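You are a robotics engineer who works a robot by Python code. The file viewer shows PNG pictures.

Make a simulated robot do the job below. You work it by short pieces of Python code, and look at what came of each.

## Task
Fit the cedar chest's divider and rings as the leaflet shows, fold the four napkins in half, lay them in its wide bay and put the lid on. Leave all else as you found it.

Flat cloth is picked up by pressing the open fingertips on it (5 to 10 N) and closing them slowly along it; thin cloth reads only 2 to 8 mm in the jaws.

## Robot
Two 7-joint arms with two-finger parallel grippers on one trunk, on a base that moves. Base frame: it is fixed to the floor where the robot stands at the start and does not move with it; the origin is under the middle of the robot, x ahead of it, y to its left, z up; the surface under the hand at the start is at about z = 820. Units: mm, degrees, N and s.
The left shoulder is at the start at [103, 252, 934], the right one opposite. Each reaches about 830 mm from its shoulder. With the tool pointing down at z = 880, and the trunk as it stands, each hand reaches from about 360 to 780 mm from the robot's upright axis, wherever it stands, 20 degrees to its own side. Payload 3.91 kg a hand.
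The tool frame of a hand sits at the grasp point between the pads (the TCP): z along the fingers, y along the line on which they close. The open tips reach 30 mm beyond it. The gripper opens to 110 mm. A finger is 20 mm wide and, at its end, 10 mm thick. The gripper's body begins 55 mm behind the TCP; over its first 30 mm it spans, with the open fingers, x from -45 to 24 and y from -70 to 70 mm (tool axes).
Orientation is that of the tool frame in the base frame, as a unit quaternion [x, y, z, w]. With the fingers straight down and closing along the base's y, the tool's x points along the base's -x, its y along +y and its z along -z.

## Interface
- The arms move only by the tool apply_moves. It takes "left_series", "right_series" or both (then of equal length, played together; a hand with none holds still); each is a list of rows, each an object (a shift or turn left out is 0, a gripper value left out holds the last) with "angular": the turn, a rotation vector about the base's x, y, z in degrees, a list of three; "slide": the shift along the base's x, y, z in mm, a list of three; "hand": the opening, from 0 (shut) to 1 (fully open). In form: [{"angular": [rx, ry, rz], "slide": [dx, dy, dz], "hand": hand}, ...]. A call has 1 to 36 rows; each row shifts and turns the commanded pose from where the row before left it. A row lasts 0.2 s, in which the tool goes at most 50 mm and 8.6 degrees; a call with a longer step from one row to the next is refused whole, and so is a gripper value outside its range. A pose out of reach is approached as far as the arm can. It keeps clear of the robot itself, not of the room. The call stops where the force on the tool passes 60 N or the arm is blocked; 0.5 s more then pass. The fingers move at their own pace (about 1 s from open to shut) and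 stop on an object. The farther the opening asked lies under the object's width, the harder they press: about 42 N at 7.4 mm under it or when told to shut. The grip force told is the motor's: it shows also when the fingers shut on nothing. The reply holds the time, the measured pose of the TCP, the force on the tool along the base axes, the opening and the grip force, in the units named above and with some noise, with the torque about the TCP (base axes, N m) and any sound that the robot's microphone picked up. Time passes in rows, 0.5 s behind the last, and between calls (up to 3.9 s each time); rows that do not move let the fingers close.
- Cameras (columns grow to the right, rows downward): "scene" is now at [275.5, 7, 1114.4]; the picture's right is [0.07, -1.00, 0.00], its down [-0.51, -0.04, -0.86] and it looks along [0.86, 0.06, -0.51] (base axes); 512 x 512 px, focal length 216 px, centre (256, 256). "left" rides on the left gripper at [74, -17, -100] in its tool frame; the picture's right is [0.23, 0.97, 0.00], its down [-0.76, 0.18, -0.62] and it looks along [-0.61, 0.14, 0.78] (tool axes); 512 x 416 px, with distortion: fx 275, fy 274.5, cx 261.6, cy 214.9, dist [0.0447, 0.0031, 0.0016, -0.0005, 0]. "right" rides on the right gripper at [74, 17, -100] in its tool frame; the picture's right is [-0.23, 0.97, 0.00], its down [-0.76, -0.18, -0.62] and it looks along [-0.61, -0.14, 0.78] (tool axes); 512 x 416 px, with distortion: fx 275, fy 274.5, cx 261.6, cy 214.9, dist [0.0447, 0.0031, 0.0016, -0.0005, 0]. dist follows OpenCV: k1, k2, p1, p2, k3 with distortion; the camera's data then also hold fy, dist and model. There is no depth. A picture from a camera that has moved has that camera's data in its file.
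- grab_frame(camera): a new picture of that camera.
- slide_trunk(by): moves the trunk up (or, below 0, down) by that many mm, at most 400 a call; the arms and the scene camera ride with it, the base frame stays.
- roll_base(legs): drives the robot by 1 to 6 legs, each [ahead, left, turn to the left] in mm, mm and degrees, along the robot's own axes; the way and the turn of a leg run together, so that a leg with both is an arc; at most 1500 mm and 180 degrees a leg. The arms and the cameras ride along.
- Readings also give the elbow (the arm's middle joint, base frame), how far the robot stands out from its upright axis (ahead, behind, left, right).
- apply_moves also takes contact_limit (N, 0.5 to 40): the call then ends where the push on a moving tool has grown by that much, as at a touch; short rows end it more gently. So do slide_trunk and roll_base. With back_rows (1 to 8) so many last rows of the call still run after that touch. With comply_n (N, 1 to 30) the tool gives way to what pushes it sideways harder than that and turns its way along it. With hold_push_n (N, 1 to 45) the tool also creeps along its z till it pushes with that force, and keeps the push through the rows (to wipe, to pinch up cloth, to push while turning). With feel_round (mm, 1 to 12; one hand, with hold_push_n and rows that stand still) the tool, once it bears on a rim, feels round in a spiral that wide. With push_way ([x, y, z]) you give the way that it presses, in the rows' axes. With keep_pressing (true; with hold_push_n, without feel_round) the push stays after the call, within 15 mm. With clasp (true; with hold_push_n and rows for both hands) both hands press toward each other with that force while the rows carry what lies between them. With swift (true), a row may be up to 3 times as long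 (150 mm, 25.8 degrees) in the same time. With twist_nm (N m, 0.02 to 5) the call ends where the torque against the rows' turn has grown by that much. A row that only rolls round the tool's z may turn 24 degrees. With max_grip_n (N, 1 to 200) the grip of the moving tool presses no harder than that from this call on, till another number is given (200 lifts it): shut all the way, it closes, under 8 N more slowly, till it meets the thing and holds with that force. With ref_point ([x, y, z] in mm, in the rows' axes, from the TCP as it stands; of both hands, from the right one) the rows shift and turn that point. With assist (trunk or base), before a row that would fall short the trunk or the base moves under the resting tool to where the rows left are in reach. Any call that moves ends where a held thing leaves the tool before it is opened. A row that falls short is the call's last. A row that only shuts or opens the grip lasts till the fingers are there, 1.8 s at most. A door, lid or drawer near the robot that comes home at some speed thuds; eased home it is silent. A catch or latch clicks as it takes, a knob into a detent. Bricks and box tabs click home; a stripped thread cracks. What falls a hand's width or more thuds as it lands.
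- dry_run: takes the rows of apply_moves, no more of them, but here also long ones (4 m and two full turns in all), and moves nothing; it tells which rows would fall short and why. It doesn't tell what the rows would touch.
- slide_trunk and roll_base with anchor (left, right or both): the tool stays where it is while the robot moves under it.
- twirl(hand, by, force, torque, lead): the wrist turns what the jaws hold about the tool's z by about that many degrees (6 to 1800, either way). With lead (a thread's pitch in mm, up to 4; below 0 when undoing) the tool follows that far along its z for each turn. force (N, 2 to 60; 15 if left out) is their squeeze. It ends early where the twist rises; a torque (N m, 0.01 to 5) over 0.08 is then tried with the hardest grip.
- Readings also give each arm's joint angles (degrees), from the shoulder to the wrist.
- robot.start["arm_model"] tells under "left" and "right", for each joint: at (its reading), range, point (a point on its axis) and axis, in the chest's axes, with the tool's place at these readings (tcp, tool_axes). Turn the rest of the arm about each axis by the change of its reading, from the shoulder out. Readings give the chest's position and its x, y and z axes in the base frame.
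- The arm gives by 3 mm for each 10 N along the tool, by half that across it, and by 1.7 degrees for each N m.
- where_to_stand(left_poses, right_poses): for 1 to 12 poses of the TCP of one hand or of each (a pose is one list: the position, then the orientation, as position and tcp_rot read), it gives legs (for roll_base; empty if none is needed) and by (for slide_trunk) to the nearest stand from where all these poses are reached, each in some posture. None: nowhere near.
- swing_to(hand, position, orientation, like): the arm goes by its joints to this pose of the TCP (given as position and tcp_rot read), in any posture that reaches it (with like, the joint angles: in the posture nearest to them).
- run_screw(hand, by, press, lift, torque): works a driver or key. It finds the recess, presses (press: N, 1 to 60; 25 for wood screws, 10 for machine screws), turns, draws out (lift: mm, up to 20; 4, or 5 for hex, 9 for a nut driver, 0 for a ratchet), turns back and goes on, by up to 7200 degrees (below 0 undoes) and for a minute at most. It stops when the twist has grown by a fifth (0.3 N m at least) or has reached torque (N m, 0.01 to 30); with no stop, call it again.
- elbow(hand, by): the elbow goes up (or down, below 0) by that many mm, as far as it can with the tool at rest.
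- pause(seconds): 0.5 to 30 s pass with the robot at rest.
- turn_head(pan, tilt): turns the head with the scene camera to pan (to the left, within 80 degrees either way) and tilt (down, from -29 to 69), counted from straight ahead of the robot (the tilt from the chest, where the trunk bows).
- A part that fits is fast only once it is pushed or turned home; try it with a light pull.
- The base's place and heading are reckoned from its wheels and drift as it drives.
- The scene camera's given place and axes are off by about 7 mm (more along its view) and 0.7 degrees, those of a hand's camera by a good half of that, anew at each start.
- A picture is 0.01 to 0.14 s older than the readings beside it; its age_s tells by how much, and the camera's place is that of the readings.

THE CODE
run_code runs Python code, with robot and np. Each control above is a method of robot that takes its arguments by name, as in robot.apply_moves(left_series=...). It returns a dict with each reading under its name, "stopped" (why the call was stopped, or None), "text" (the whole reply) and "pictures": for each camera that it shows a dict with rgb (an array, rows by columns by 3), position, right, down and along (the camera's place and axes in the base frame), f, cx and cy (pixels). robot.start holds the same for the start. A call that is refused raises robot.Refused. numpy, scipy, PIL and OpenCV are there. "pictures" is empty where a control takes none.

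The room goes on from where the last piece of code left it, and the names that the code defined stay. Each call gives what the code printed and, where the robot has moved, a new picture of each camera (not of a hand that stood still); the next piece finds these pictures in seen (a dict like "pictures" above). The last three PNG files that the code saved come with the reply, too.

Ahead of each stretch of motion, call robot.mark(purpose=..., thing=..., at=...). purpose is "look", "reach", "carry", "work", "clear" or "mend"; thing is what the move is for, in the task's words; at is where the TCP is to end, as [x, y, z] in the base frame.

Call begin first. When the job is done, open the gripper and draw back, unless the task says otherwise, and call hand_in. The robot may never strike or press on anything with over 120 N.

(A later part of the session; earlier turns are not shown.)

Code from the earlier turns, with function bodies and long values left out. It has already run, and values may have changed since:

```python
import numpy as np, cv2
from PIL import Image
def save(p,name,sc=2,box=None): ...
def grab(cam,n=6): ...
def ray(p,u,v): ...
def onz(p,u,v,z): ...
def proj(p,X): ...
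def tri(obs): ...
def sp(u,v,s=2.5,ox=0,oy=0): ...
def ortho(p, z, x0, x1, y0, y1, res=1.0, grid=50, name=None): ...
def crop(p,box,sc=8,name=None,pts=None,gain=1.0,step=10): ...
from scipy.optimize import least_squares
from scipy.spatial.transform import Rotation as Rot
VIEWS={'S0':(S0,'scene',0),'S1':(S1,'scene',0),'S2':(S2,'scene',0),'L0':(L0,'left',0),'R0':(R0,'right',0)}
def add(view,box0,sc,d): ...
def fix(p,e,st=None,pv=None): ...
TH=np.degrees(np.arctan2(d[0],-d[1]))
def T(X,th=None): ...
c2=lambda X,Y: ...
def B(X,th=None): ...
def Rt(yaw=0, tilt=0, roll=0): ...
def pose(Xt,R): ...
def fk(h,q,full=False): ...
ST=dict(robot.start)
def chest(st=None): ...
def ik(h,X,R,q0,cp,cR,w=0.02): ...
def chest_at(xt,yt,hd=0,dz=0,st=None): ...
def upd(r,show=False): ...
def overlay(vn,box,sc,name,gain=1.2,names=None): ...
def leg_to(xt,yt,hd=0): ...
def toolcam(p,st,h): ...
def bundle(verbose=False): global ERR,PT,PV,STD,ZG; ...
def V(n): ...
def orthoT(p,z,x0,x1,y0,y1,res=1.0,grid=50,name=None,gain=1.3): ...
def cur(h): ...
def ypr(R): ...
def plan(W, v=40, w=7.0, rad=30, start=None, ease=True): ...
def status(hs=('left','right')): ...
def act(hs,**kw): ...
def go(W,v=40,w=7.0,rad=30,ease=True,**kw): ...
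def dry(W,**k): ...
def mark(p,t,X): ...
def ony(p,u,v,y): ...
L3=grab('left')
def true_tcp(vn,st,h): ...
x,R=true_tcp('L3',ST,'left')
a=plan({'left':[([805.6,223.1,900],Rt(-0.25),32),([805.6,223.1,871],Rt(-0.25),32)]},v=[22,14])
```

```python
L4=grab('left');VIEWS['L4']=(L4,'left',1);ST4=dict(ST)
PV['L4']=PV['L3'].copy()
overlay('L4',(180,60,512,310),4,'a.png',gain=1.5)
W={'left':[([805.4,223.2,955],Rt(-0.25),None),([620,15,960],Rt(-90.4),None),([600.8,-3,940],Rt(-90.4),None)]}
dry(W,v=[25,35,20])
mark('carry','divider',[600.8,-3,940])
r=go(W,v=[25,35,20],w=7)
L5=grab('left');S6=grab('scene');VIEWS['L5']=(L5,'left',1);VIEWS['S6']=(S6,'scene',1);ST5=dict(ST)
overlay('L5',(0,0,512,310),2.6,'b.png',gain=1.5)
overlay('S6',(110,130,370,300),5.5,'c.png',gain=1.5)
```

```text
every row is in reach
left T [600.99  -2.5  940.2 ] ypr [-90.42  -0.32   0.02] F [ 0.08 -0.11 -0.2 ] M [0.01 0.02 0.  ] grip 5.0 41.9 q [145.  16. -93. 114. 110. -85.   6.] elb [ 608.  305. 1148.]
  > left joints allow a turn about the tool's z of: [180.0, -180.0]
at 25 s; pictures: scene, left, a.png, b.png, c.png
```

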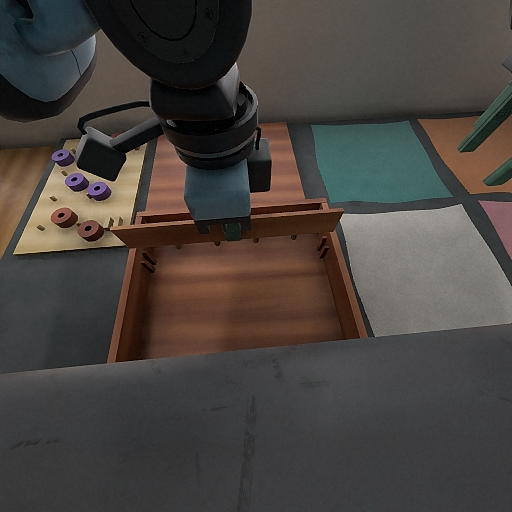

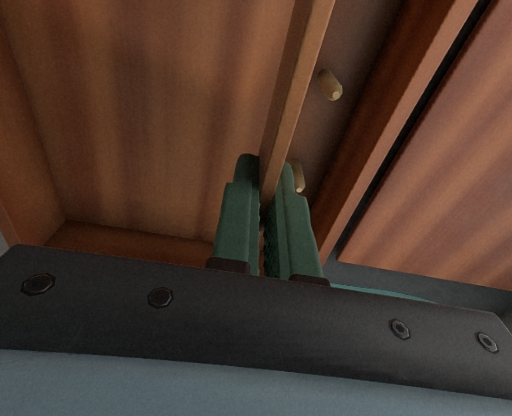

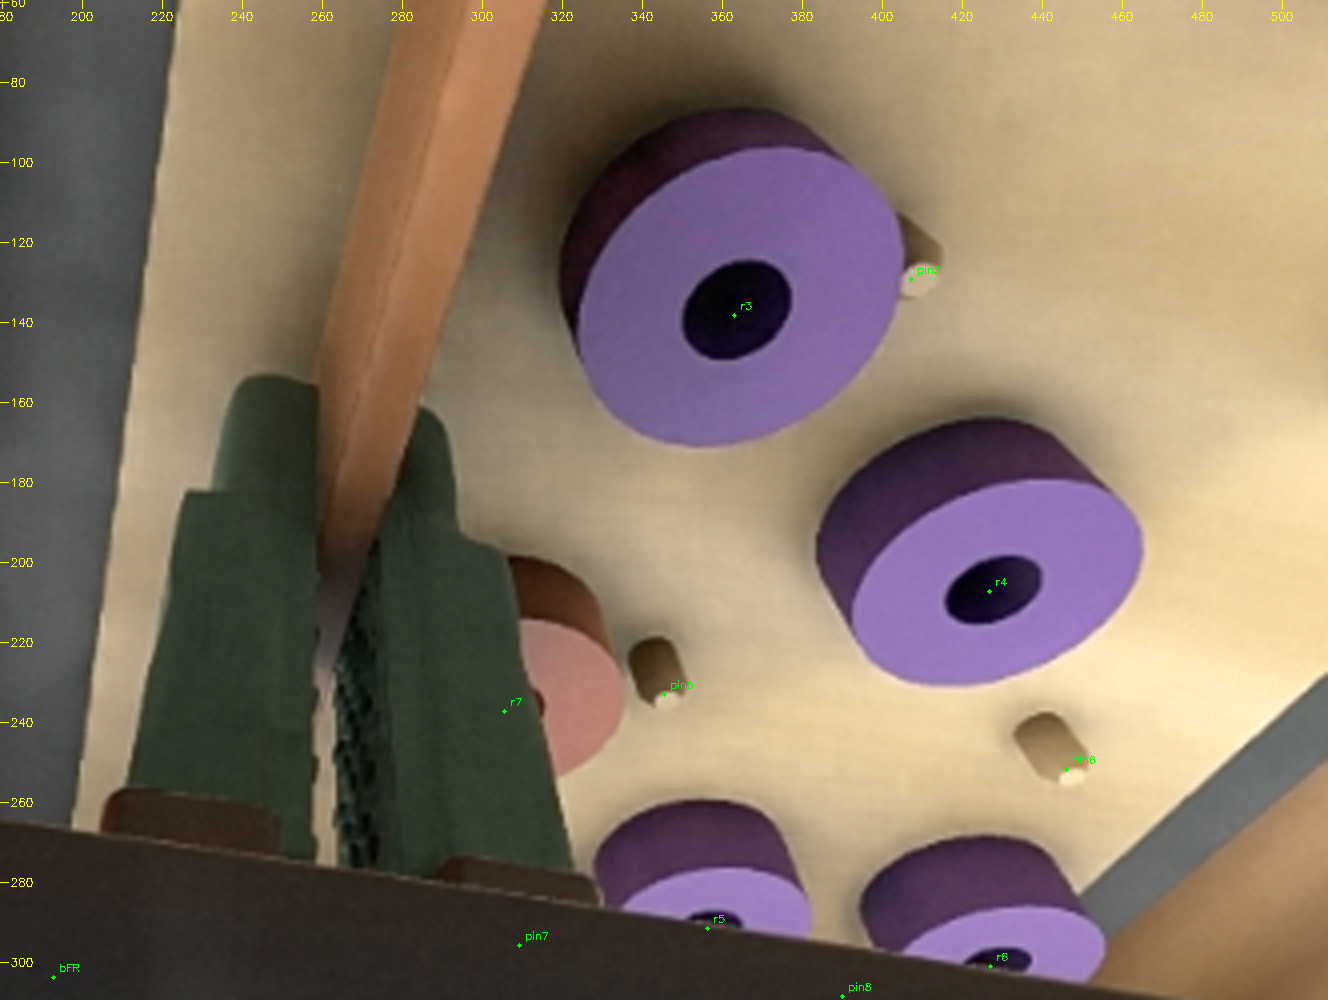

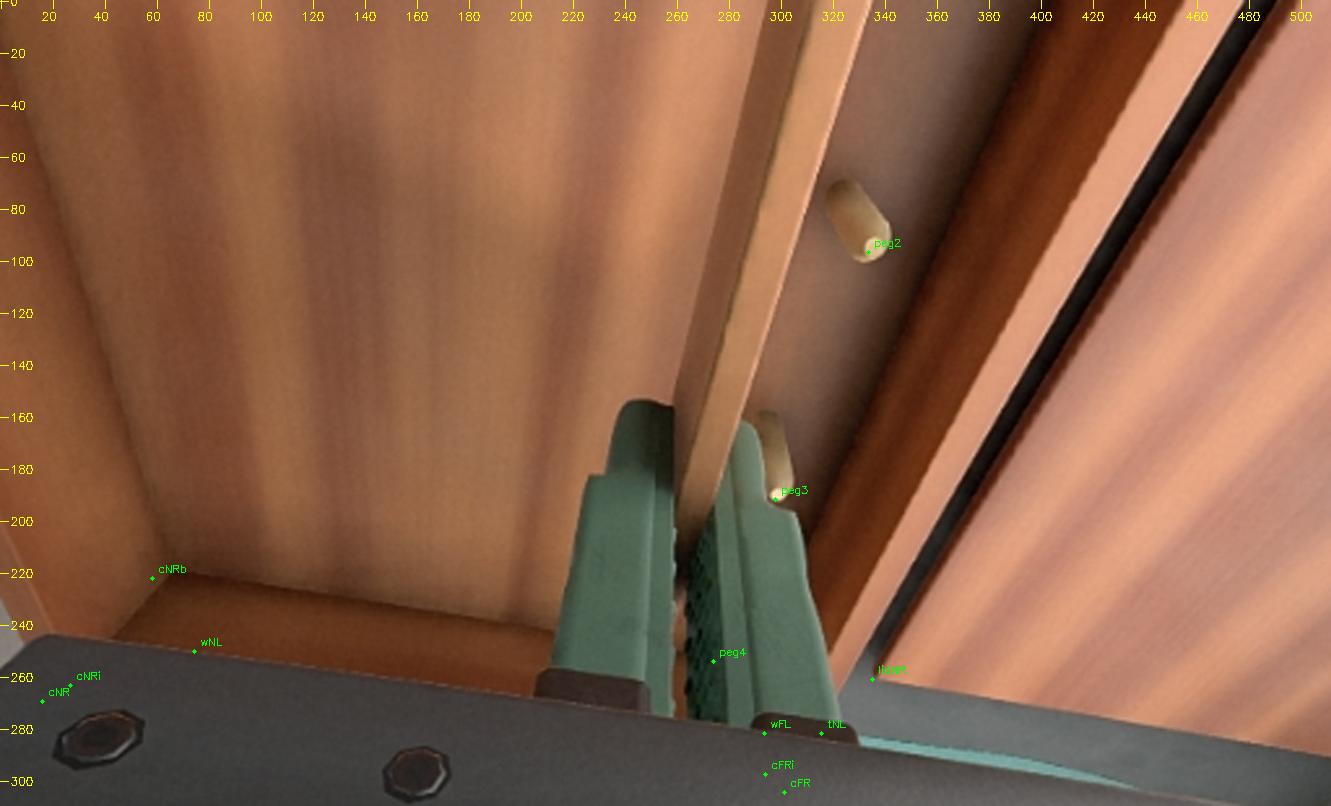

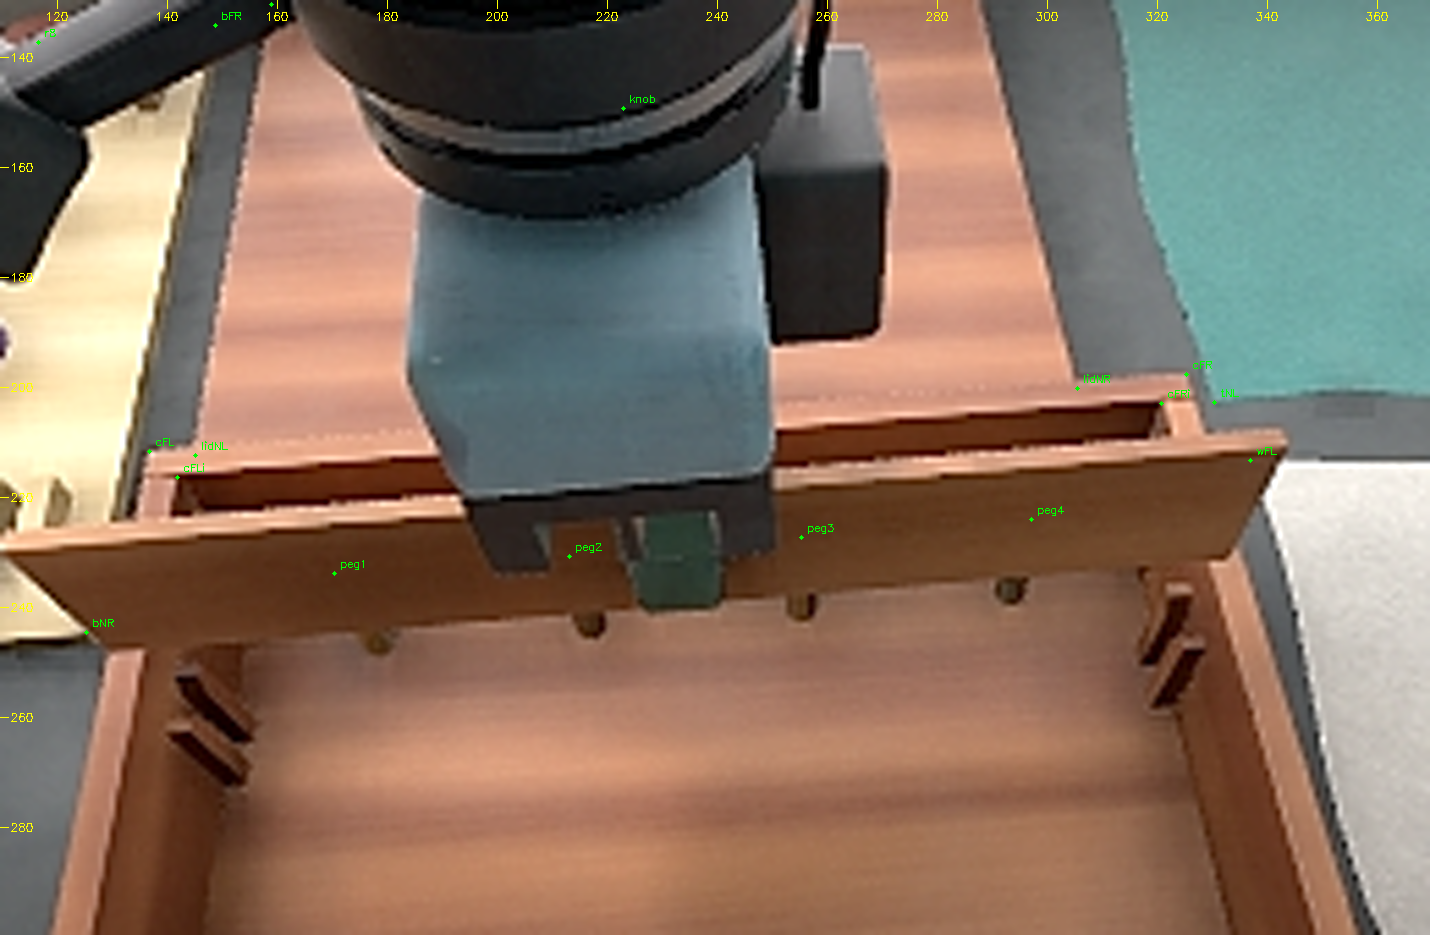

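```python
add('L4',(180,60),4,dict(r3=(736,310),r4=(993,590),pin3=(918,280),pin5=(667,700),pin6=(1072,777)))
add('L5',(0,0),2.6,dict(peg2=(875,248),peg3=(778,494),lidNR=(877,679)))
add('S6',(110,130),5.5,dict(cFL=(148,451),cFR=(1187,374),cFRi=(1163,402)))
bundle()
for vn,st in(('L4',ST4),('L5',ST5)):
    x,R=true_tcp(vn,st,'left');print(vn,'true',x,ypr(R),'told',T(st['left_position']))
cs=[sp(*q,5.5,110,130) for q in[(7,552),(105,648),(1287,446),(1229,557)]]
for zt in(936,938,940):
    print(zt,[T(onz(V('S6'),*c,z)) for c,z in zip(cs,[zt,zt-45.7]*2)])
print('chest',T(PT['cFLi']),T(PT['cFRi']),T(PT['cNLi']),T(PT['cNRi']))
Image.fromarray(np.hstack([orthoT(V('S6'),863.5,575,625,y0,y1,0.12,10,gain=2.0) for y0,y1 in((110,160),(-165,-115))])).save('a.png')
```

```text
left tips [ 0.24 -1.15  0.33  0.35  0.61 -1.03 -0.1   0.01] screws [ 0.08 -0.35 -0.13  0.35 -0.61  0.15 -0.01  0.3 ] [ 23.81 -63.07  24.58  44.78]
right tips [ 0.1  -0.26  0.22  0.53 -0.06  0.3   0.1   0.32] screws [-0.44  0.38  0.05  0.04  0.32 -0.41 -0.35 -0.45] [ 23.81 -63.07  24.58  44.78]
{'scene': array([ 5.75, -0.51, 14.45,  0.37, -0.47,  0.23]), 'left': array([ 0.46, -2.69,  6.78, -0.89, -0.22,  0.08]), 'right': array([ 3.26,  1.82, -1.13, -0.25,  0.16, -0.11])} {'table': 817.3, 'rim': 878.0, 'peg': 866.3, 'ring': 840.9, 'board': 823.8, 'div': 869.5, 'lid': 826.9, 'pin': 834.7} {0: array([ 0.5 , -0.35, -0.29])}
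rms 0.2790196864924951 [('S1', 'cFL', array([-0.93,  0.04])), ('S2', 'cNRb', array([ 0.16, -0.97])), ('S2', 'knob', array([-2.73,  0.45])), ('S3', 'cNRb', array([1.08, 0.19])), ('L1', 'pin1', array([-0.04,  0.93]))]
L4 true [806.5  222.87 868.34] [-0.21  0.05 -0.14] told [805.39 223.2  871.2 ]
L5 true [600.    -3.44 940.66] [-90.41  -0.3   -0.05] told [600.99  -2.5  940.2 ]
936 [array([601.64, 143.77, 936.  ]), array([602.6 , 146.43, 890.3 ]), array([ 602.16, -148.69,  936.  ]), array([ 601.45, -149.18,  890.3 ])]
938 [array([600.16, 142.27, 938.  ]), array([601.37, 145.16, 892.3 ]), array([ 600.67, -147.55,  938.  ]), array([ 600.22, -148.23,  892.3 ])]
940 [array([598.68, 140.76, 940.  ]), array([600.13, 143.9 , 894.3 ]), array([ 599.19, -146.42,  940.  ]), array([ 598.99, -147.29,  894.3 ])]
chest [666.62 142.92 878.  ] [ 664.88 -148.9   878.01] [435.87 144.52 878.12] [ 434.13 -147.74  877.95]
at 25 s; pictures: a.png
```

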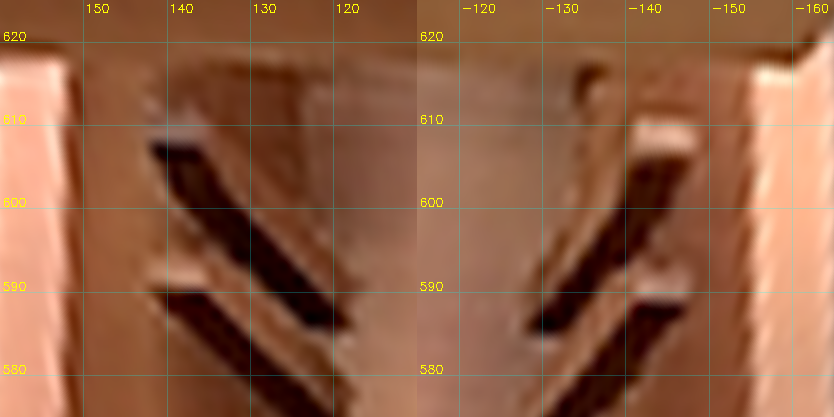

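```python
mark('carry','divider',[600.8,-2.8,869])
Rd=Rt(-90.35,0.1)
r=go({'left':[([600.8,-2.8,928],Rd,None),([600.8,-2.8,864],Rd,None)]},v=5,ease=False,contact_limit=6)
```

```text
STOPPED: stopped in row 16 (left hand): the force on the tool changed by as much as was asked; the commanded pose now lies on the row's line, as far along as the tool got
left T [600.74  -2.77 869.9 ] ypr [-90.42  -0.24   0.1 ] F [ 0.23 -0.44  1.2 ] M [-0.04 -0.03  0.  ] grip 5.0 42.2 q [138.  15. -99. 117. 100. -80.   9.] elb [ 621.  300. 1111.]
  > left joints allow a turn about the tool's z of: [180.0, -180.0]
  > stopped in row 16 (left hand): the force on the tool changed by as much as was asked; the commanded pose now lies on the row's line, as far along as the tool got
at 28 s; pictures: scene, left
```

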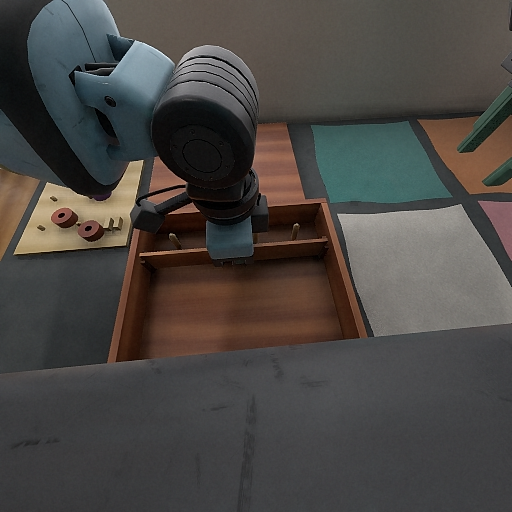

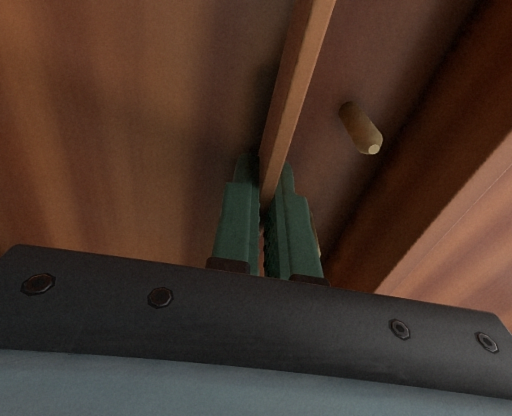

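```python
mark('work','divider',[600.8,-2.8,867])
r=act(['left'],left_series=[{}]*5,hold_push_n=20)
S7=grab('scene');crop(S7,(125,195,345,290),7,'a.png',gain=2.0);
```

```text
left T [600.55  -2.74 869.7 ] ypr [-90.42  -0.14   0.34] F [-0.23  1.15 19.3 ] M [ 0.31 -0.01 -0.01] grip 5.0 42.1 q [138.  15. -99. 117. 100. -80.   9.] elb [ 621.  301. 1111.]
  > left_mean force: [-0.27, 0.6, 16.0]
  > right_mean force: [0.0, 0.01, 0.06]
  > left joints allow a turn about the tool's z of: [180.0, -180.0]
at 30 s; pictures: scene, a.png
```

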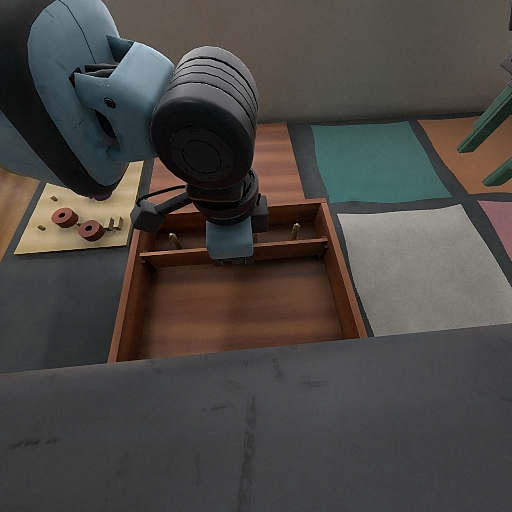

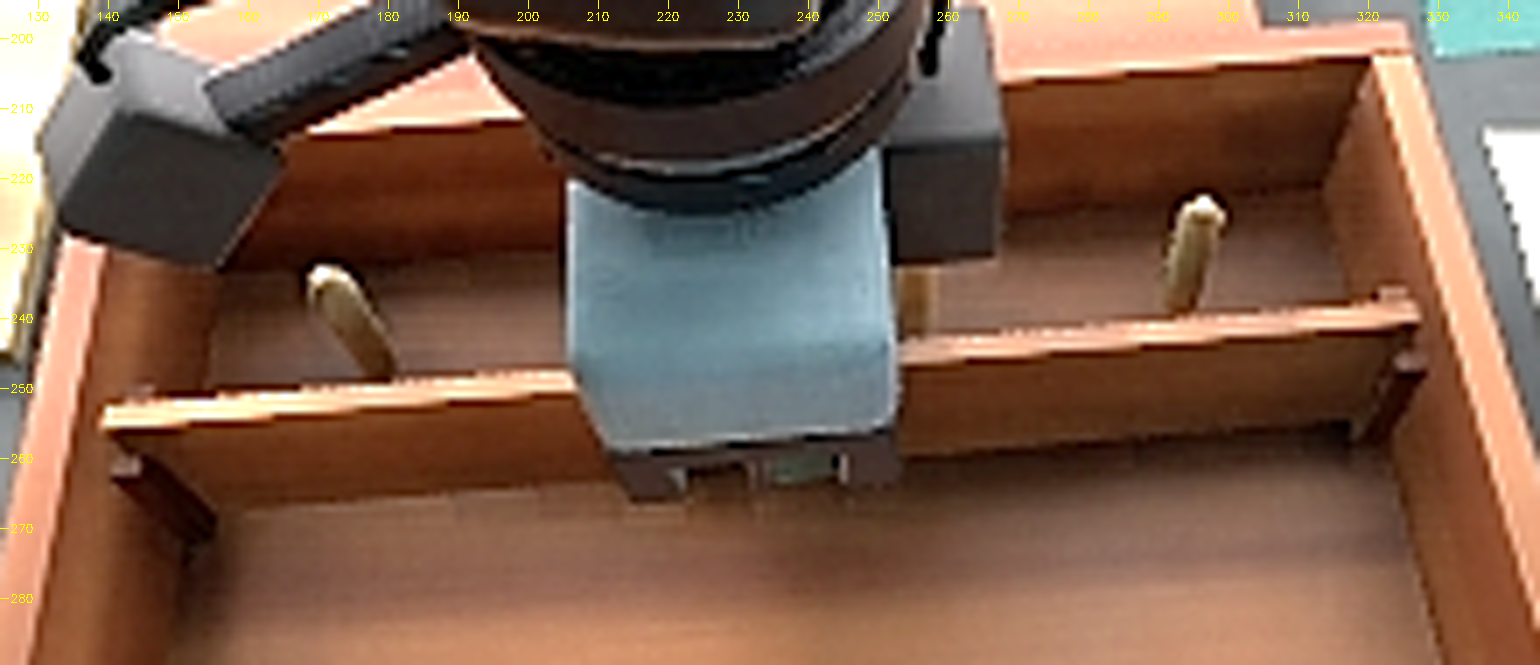

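```python
def onx(p,u,v,xt):
    o,d=ray(p,u,v);o=T(o);d=T(d);return o+d*(xt-o[0])/d[0]
VIEWS['S7']=(S7,'scene',1);PV['S7']=PV['S6']
print('top near edge',[onx(V('S7'),*sp(*q,7,125,195),x) for q,x in(((104,432),598),((1420,320),596.5))],'bottom',[onx(V('S7'),*sp(*q,7,125,195),x) for q,x in(((230,507),598),((1340,424),596.5))])
mark('work','divider',[600.8,-2.8,872])
r=act(['left'],left_series=[{'slide':[0,0,3]},{'slide':[0,0,3]},{'slide':[0,0,1.5]},{},{}])
```

```text
top near edge [array([598.  , 141.54, 869.37]), array([ 596.5 , -145.47,  871.69])] bottom [array([598.  , 132.04, 827.29]), array([ 596.5 , -139.59,  822.32])]
left T [600.66  -2.66 869.9 ] ypr [-90.42  -0.07   0.09] F [ 0.16 -0.94  2.9 ] M [ 0.21 -0.03  0.  ] grip 5.0 42.0 q [138.  16. -99. 117. 100. -80.   9.] elb [ 621.  301. 1110.]
  > left_mean force: [0.33, -0.81, 2.82]
  > right_mean force: [0.05, 0.03, -0.02]
  > left joints allow a turn about the tool's z of: [180.0, -180.0]
at 31 s; pictures: scene
```

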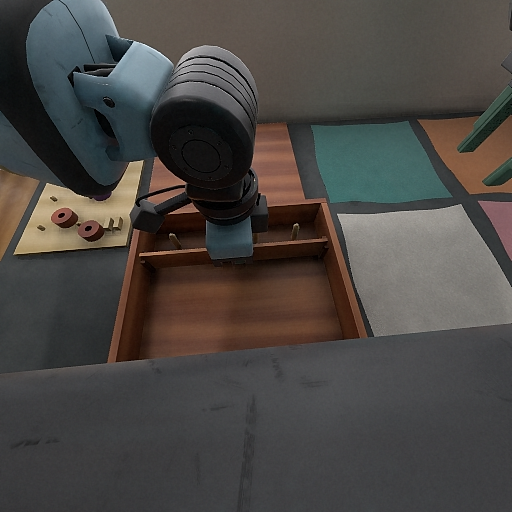

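```python
r=act(['left'],left_series=[{'slide':[0,0,1.5]},{'slide':[0,0,1.7]},{},{}])
```

```text
left T [600.69  -2.46 872.1 ] ypr [-90.42   0.32  -0.02] F [-0.11 -0.08 -0.3 ] M [ 0.01 -0.02  0.  ] grip 5.0 41.9 q [138.  16. -98. 117. 100. -80.   9.] elb [ 620.  302. 1111.]
  > left_mean force: [0.0, -0.14, -0.25]
  > right_mean force: [0.04, 0.02, 0.0]
  > left joints allow a turn about the tool's z of: [180.0, -180.0]
at 32 s; pictures: scene
```

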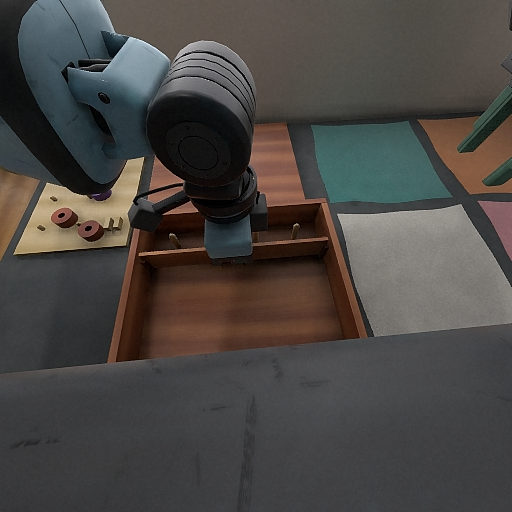

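```python
L6=grab('left');VIEWS['L6']=(L6,'left',1);ST6=dict(ST);PV['L6']=PV['L5'].copy()
p=V('L6');X=PT['peg2']
def circ(c,r,z,n=24): return [[c[0]+r*np.cos(a),c[1]+r*np.sin(a),z] for a in np.linspace(0,2*np.pi,n,endpoint=False)]
tp=true_tcp('L6',ST6,'left')[0];print(tp)
pts=list(proj(p,circ(X,4.8,825)))+list(proj(p,[X]))+list(proj(p,[B([tp[0]-3,y,tp[2]-44.5]) for y in range(10,80,8)]))+list(proj(p,[B([666.2,y,825]) for y in range(-20,70,8)]))
crop(L6,(240,0,480,220),5,'a.png',pts=pts,gain=2.5);
```

```text
[599.7   -3.39 872.56]
at 32 s; pictures: a.png
```

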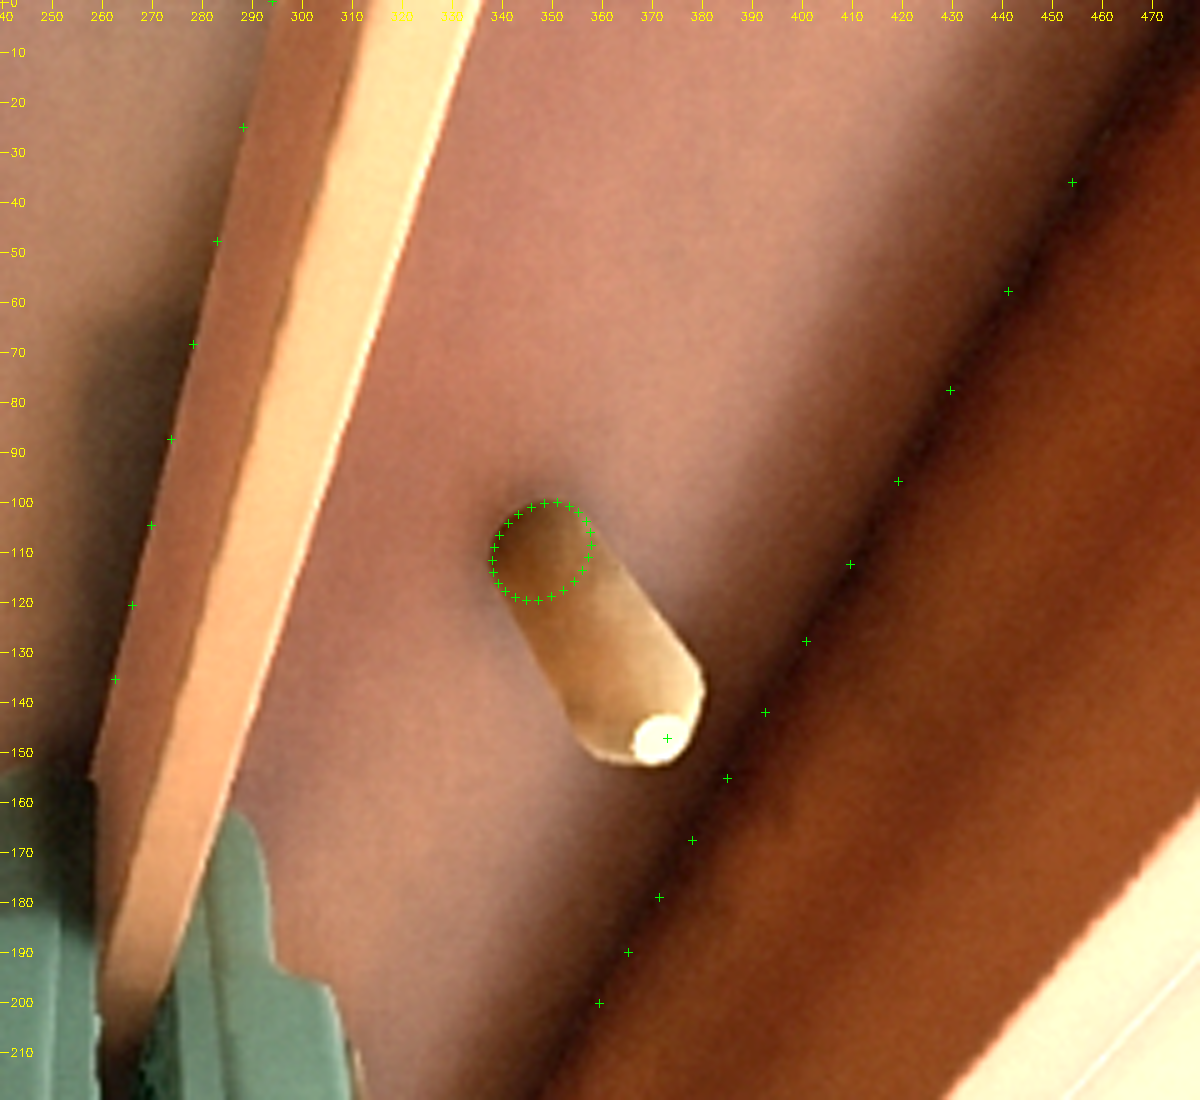

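```python
mark('work','divider',[600.8,-2.8,868])
r=act(['left'],left_series=[{}]*7,hold_push_n=36)
```

```text
left T [600.66  -3.97 864.3 ] ypr [-90.59   0.6    0.36] F [-1.62  1.97 29.7 ] M [ 0.01  0.07 -0.01] grip 5.3 42.3 q [137.  16. -99. 117.  99. -79.   9.] elb [ 622.  302. 1105.]
  > left_mean force: [-1.47, 2.57, 23.37]
  > right_mean force: [-0.05, -0.01, 0.0]
  > left joints allow a turn about the tool's z of: [180.0, -180.0]
at 33 s; pictures: scene, left
```

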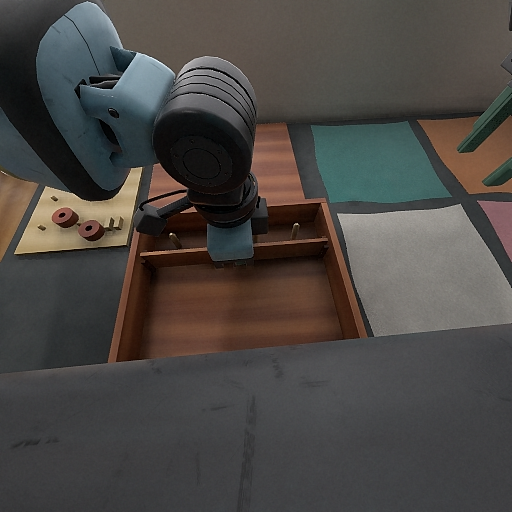

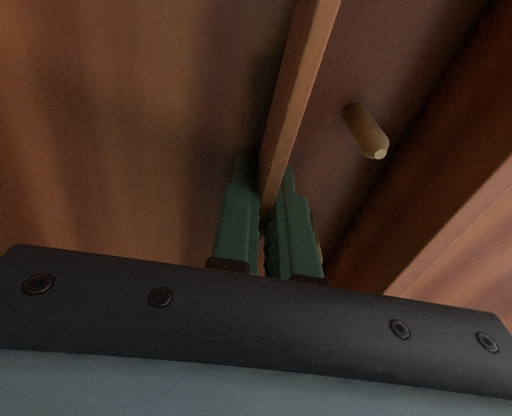

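```python
S8=grab('scene');L7=grab('left')
Image.fromarray(np.vstack([crop(s,(125,225,345,280),7,gain=2.0) for s in(S7,S8)])).save('a.png')
Image.fromarray(np.hstack([crop(s,(240,0,400,240),4,gain=2.0) for s in(L6,L7)])).save('b.png')
```

```text
at 33 s; pictures: a.png, b.png
```

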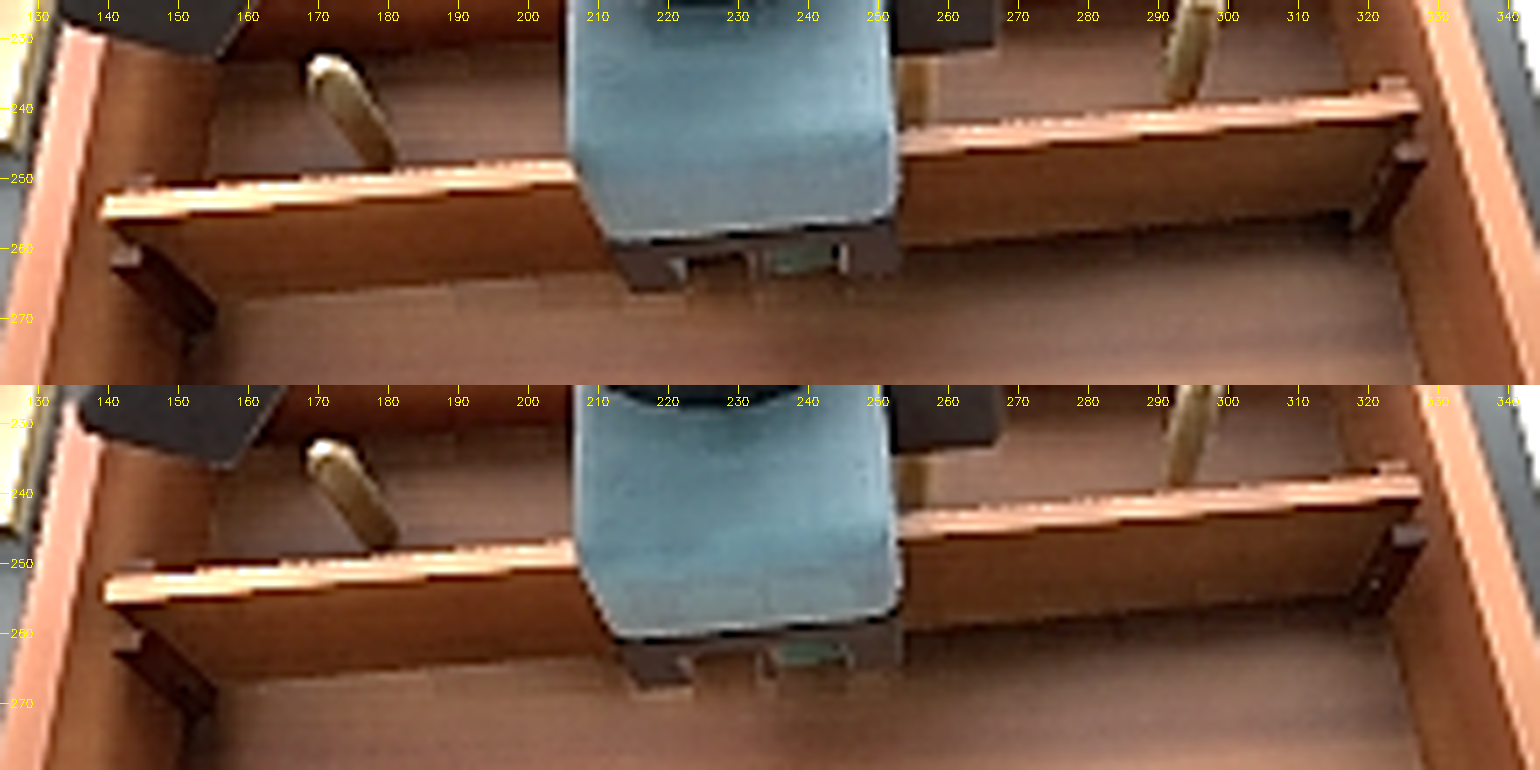

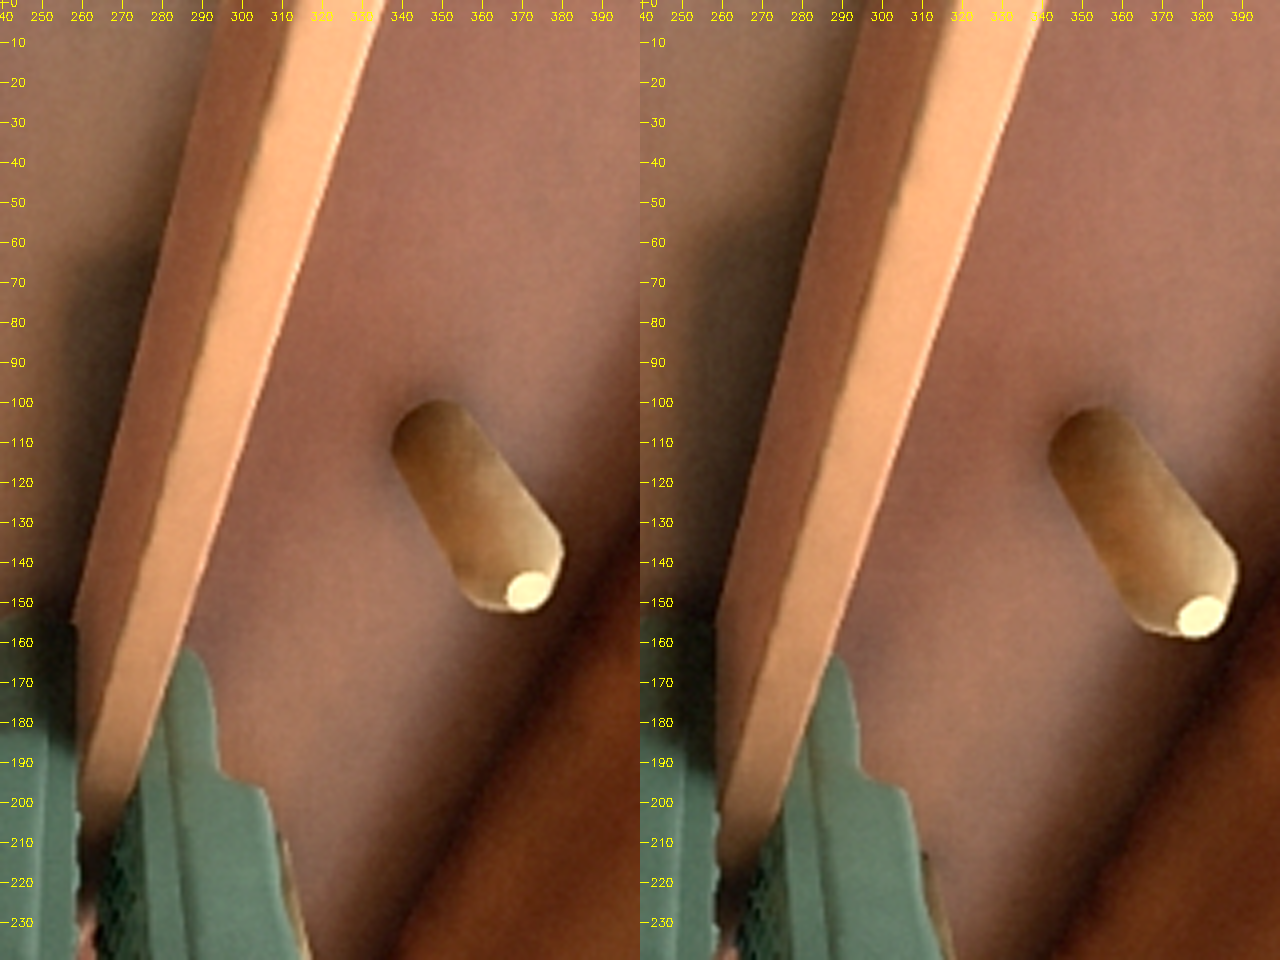

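```python
RING={k:T(PT[k]) for k in['r%d'%i for i in range(1,9)]};PIN=[T(PT['pin%d'%i])[:2] for i in range(1,9)]
BL=[(x,y) for x0,x1 in((683,708),(905,931)) for x in np.linspace(x0,x1,14) for y in(210,219,225.5,234.5)]
def clear(k,yaw,gone,op=46):
    c=RING[k][:2];a=np.radians(yaw);ex=np.array([np.cos(a),np.sin(a)]);ey=np.array([-np.sin(a),np.cos(a)])
    def d(p):
        q=np.array(p)-c;u=abs(q@ex);v=abs(q@ey);return np.hypot(max(u-10,0),max(18-v,v-op/2-10,0))
    return min([d(p)-3.2 for p in PIN]+[d(p) for p in BL]+[d(RING[j][:2])-18 for j in RING if j!=k and j not in gone])
order=['r1','r2','r7','r8','r3','r4','r5','r6'];ys=list(range(-90,91,10));print('  ',ys)
for i,k in enumerate(order): print(k,[round(clear(k,y,order[:i])) for y in ys])
```

```text
[-90, -80, -70, -60, -50, -40, -30, -20, -10, 0, 10, 20, 30, 40, 50, 60, 70, 80, 90]
r1 [13, 11, 7, 2, -3, -2, -2, -3, 0, 0, 0, 0, 0, 0, 0, 0, 2, 8, 13]
r2 [16, 12, 9, 4, -1, -3, -3, -3, -3, 3, 7, 9, 8, 7, 10, 15, 21, 19, 16]
r7 [17, 16, 16, 14, 10, 7, 3, -1, -3, -3, -3, -3, -3, 1, 5, 8, 12, 15, 17]
r8 [11, 6, 1, 0, 0, 0, 0, 0, 0, 0, 0, -1, 0, -1, -2, 3, 8, 13, 11]
r3 [14, 17, 14, 10, 8, 7, 3, 0, -3, -3, -3, -3, -3, -3, 0, 3, 7, 10, 14]
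r4 [17, 12, 10, 10, 11, 10, 9, 12, 17, 21, 16, 11, 8, 9, 10, 9, 9, 12, 17]
r5 [14, 18, 18, 14, 11, 10, 6, 3, 3, 4, 4, -1, -1, 0, -1, -1, 5, 10, 14]
r6 [-1, 4, 7, 9, 10, 14, 20, 20, 17, 13, 10, 6, 2, -2, -3, -3, -3, -3, -1]
at 33 s; pictures: none, as the robot has not moved
```

```python
mark('clear','divider',[600.7,-3,930])
r=act(['left'],left_series=[{'slide':[0,0,11]},{'hand':24/110}])
mark('reach','brown ring',[680.5,258,915])
a=plan({'left':[([600.7,-3,945],Rt(-90.4),24),([680.5,258,945],Rt(-90),48),([680.5,258,915],Rt(-90),48)]},v=[28,42,20],rad=[22,28])
r=act(['left'],**a)
from scipy.ndimage import map_coordinates
def C(p,h='left'): return fix(p,ERR[h])
def sample(p,Xt):
    Xt=np.asarray(Xt,float);sh=Xt.shape[:-1];Xb=Rot.from_euler('z',TH,degrees=True).apply(Xt.reshape(-1,3))-p['position']
    c=np.stack([Xb@p['right'],Xb@p['down'],Xb@p['along']],1);x=c[:,0]/c[:,2];y=c[:,1]/c[:,2]
    if 'dist' in p:
        k1,k2,p1,p2,k3=p['dist'];r2=x*x+y*y;f=1+k1*r2+k2*r2*r2;x,y=x*f+2*p1*x*y+p2*(r2+2*x*x),y*f+p1*(r2+2*y*y)+2*p2*x*y
    u=p['cx']+p['f']*x;v=p['cy']+p.get('fy',p['f'])*y
    return np.stack([map_coordinates(p['rgb'][...,k].astype(float),[v,u],order=1,mode='nearest') for k in range(3)],-1).reshape(*sh,3)
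def fit_circ(p,X,radii=(5.75,18),span=6,dr=0.6,cap=40):
    a=np.linspace(0,2*np.pi,48,endpoint=False);e=np.stack([np.cos(a),np.sin(a),0*a],1);best=np.array(X,float)
    for sp_,st in((span,0.5),(0.6,0.1)):
        g=np.arange(-sp_,sp_+1e-6,st);G=best+np.stack(np.meshgrid(g,g,[0],indexing='ij'),-1).reshape(-1,3);sc=0
        for r in radii:
            d=np.linalg.norm(sample(p,G[:,None]+(r+dr)*e)-sample(p,G[:,None]+(r-dr)*e),axis=-1);sc=sc+np.sqrt(np.minimum(d,cap*3)).mean(1)
        best=G[np.argmax(sc)]
    return best,float(sc.max())
def showc(p,items,name,half=70,sc=4):
    ims=[]
    for X,radii in items:
        uv=proj(p,B(X))[0];u,v=int(np.clip(uv[0],half,512-half)),int(np.clip(uv[1],half,p['rgb'].shape[0]-half))
        pts=np.vstack([proj(p,circ(B(X),r,X[2],12)) for r in radii]);ims.append(crop(p,(u-half,v-half,u+half,v+half),sc,pts=pts,gain=1.6,step=20))
    Image.fromarray(np.hstack(ims)).save(name)
p=C(grab('left',3));X,s=fit_circ(p,RING['r1']+[0,0,1.5]);print(X,s,RING['r1']);showc(p,[(X,(5.75,18))],'a.png')
S9=grab('scene');VIEWS['S9']=(S9,'scene',1);PV['S9']=PV['S6']
```

```text
left T [600.81  -2.98 862.  ] ypr [-90.42   0.56  -0.12] F [-0.11 -0.08  0.2 ] M [ 0.01 -0.01  0.  ] grip 24.1 0.1 q [137.  16. -99. 117.  99. -79.   9.] elb [ 622.  303. 1103.]
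  > left joints allow a turn about the tool's z of: [180.0, -180.0]
left T [679.73 258.48 915.2 ] ypr [-90.1   -0.24   0.1 ] F [-0.4   0.06  0.2 ] M [-0.01 -0.06  0.  ] grip 47.9 0.0 q [139.  58. -96. 117. 100. -93. -30.] elb [ 498.  506. 1085.]
  > left joints allow a turn about the tool's z of: [140.0, -200.0]
[678.34 256.68 842.29] 14.91844611374015 [680.94 257.58 840.79]
at 37 s; pictures: scene, left, a.png
```

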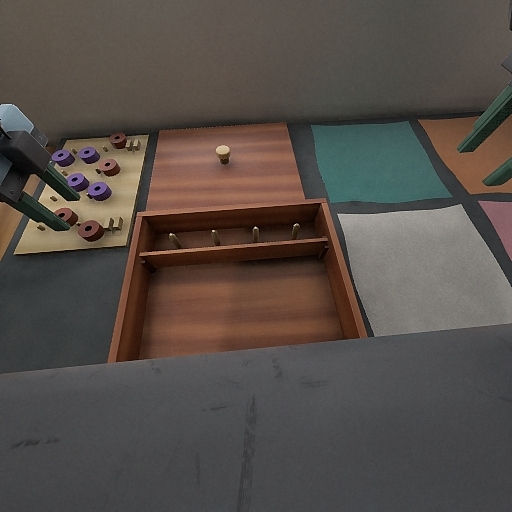

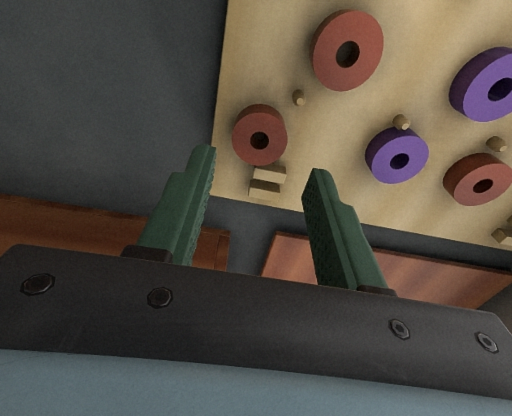

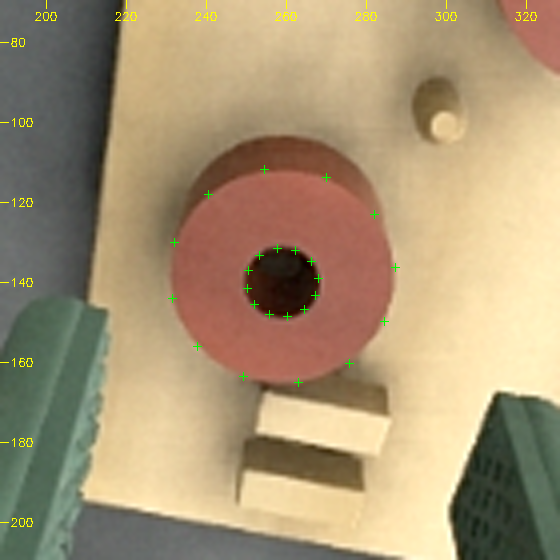

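```python
def pnp(p,obs,sig=(1.8,0.3)):
    # p: mount-corrected picture; obs: [(XT,u,v)] -> pose correction
    X=np.array([B(o[0]) for o in obs]);U=np.array([o[1:] for o in obs])
    f=lambda pv:np.r_[(proj(fix(p,np.zeros(6),None,pv),X)-U).ravel()/0.4,pv[:3]/sig[0],pv[3:]/sig[1]]
    s=least_squares(f,np.zeros(6),loss='soft_l1');return s.x,s.fun[:-6]*0.4
def tcp_err(p,pv,h='left'):
    R=Rot.from_rotvec(pv[3:],degrees=True);c=np.array(p['position']);t=np.array(ST[h+'_position'])+30*Rot.from_quat(ST[h+'_tcp_rot']).apply([0,0,1])
    return T(c+pv[:3]+R.apply(t-c)-t),T(pv[3:])
def ring_fix(keys,target):
    p=C(grab('left',3));obs=[];it=[]
    for k in keys:
        X,s=fit_circ(p,RING[k]+[0,0,1.5]);obs.append((RING[k],*proj(p,B(X))[0]));it.append((X,(5.75,18)));print(k,X,round(s,1))
    pv,res=pnp(p,obs);e,a=tcp_err(p,pv);print('true-told',e,a,'res',res);showc(p,it,'a.png',60,3)
    q=fix(p,np.zeros(6),None,pv);X,s=fit_circ(q,RING[target],span=3);print('target true',X,'told',X-e)
    return X-e,p
tg,p=ring_fix(['r1','r2','r3','r7'],'r1')
```

```text
r1 [678.34 256.58 842.29] 15.4
r2 [712.91 312.93 842.42] 18.0
r3 [772.54 262.83 842.41] 19.0
r7 [838.8  257.53 842.35] 17.7
true-told [2.16 1.73 0.31] [ 0.07 -0.25  0.16] res [ 0.12  0.01  0.02 -0.04 -0.32  0.03  0.17 -0.01]
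target true [680.84 257.68 840.79] told [678.68 255.95 840.48]
at 37 s; pictures: a.png
```

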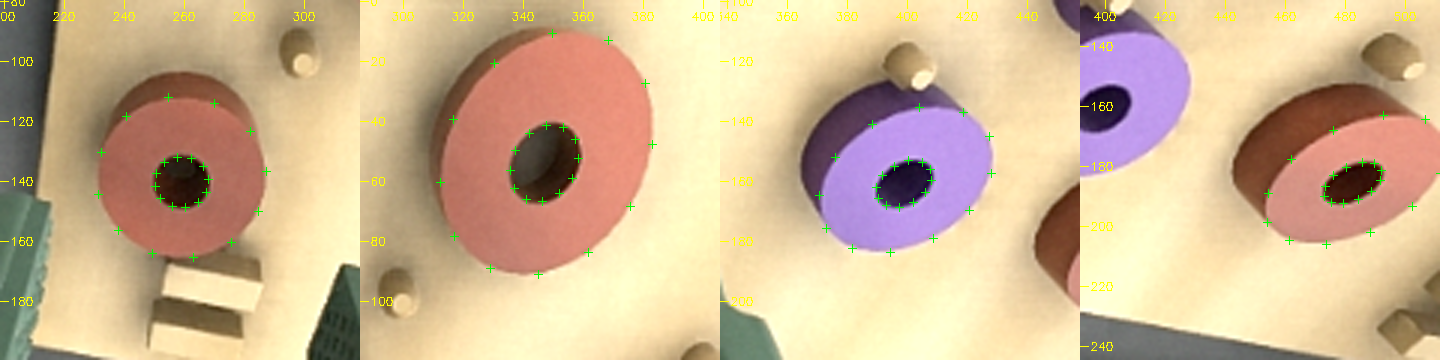

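```python
def tcp_for_tip(tip,R): return np.array(tip,float)-30*T(R.apply([0,0,1]))
def pick_ring(tg,R,name,depth=13):
    X=tcp_for_tip(tg-[0,0,depth],R);mark('reach',name,X)
    a=plan({'left':[(X+[0,0,25],R,None),(X,R,None)]},v=[22,12]);a['left_series'].append({'hand':0.0})
    r=act(['left'],**a);return r
def ring_in_hand(depth=13,tilt=0):
    p=C(grab('left',3));x,R=cur('left');tip=x+30*T(R.apply([0,0,1]))
    X,s=fit_circ(p,tip+[0,0,depth],span=4);return p,X,X-tip,s
r=pick_ring(tg,Rt(-90),'brown ring')
p,X,d,s=ring_in_hand();print(d,s);showc(p,[(X,(5.75,18))],'a.png')
```

```text
left T [678.98 255.66 857.5 ] ypr [-89.94  -0.07   0.09] F [-0.1   0.02  0.4 ] M [-0.   -0.02  0.  ] grip 34.7 42.1 q [ 134.   58. -100.  119.   94.  -86.  -29.] elb [ 501.  508. 1064.]
  > left joints allow a turn about the tool's z of: [140.0, -200.0]
[-0.2  0.  13. ] 13.604251290950007
at 39 s; pictures: scene, left, a.png
```

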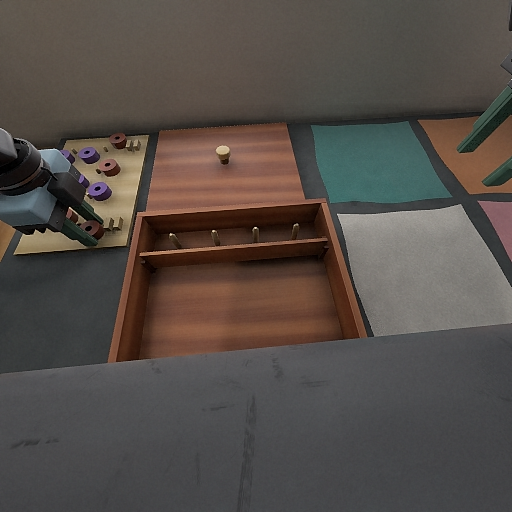

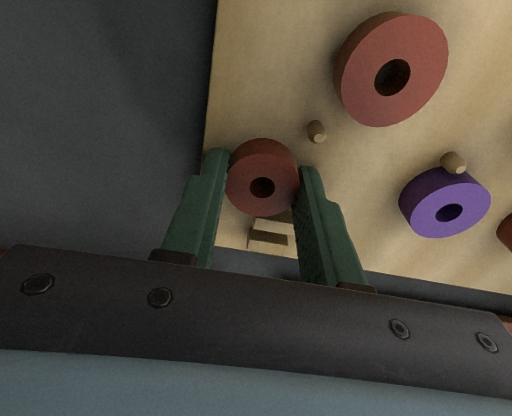

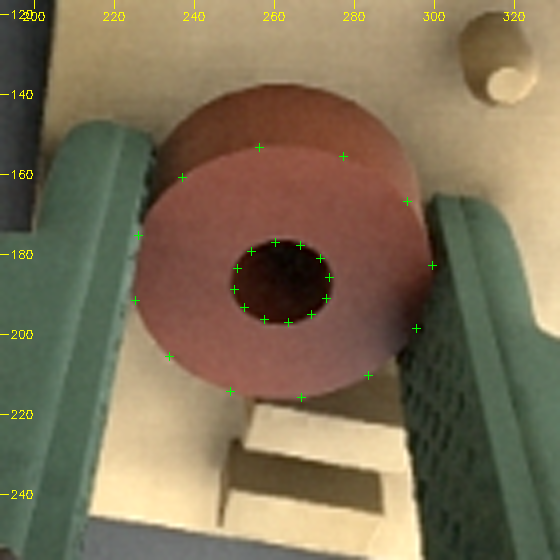

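```python
PEG={i:T(PT['peg%d'%i]) for i in range(1,5)}
def carry_ring(i,name,R=None,hz=960):
    R=R if R is not None else Rt(0);x,R0=cur('left');H=tcp_for_tip([PEG[i][0],PEG[i][1],hz-30],R)
    W={'left':[([x[0],x[1],945],R0,None),(H,R,None)]};a=plan(W,v=[28,42],w=8,rad=35)
    t=robot.dry_run(**a)['text']
    if 'every row' not in t: print(t);return
    mark('carry',name,H);return act(['left'],**a)
carry_ring(1,'brown ring')
def peg_fix(keys,target):
    p=C(grab('left',3));obs=[];it=[]
    for k in keys:
        X,s=fit_circ(p,PEG[k]+[0,0,0],radii=(2.3,),span=4.5,dr=0.7);obs.append((PEG[k],*proj(p,B(X))[0]));it.append((X,(2.3,)));print(k,X,round(s,1))
    pv,res=pnp(p,obs);e,a=tcp_err(p,pv);print('true-told',e,a,'res',res);showc(p,it,'a.png',35,6)
    q=fix(p,np.zeros(6),None,pv);X,s=fit_circ(q,PEG[target],radii=(2.3,),span=1.5,dr=0.7);print('target true',X,'told',X-e)
    return X-e,p
pg,p=peg_fix([1,2,3],1)
```

```text
left T [636.71  99.41 960.5 ] ypr [-0.03 -0.12 -0.11] F [-0.05 -0.3   0.1 ] M [ 0.04 -0.01  0.01] grip 34.7 42.1 q [151.  33. -99. 118. 113. -85.  82.] elb [ 565.  400. 1165.]
  > left joints allow a turn about the tool's z of: [260.0, -100.0]
1 [638.33 101.82 866.25] 10.2
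2 [637.1   33.79 866.3 ] 10.2
3 [636.46 -33.31 866.11] 10.6
true-told [-1.95 -2.06  0.95] [-0.53  0.13  0.07] res [ 0.01 -0.23  0.12  0.21 -0.13 -0.02]
target true [636.53  99.32 866.25] told [638.48 101.37 865.3 ]
at 43 s; pictures: scene, left, a.png
```

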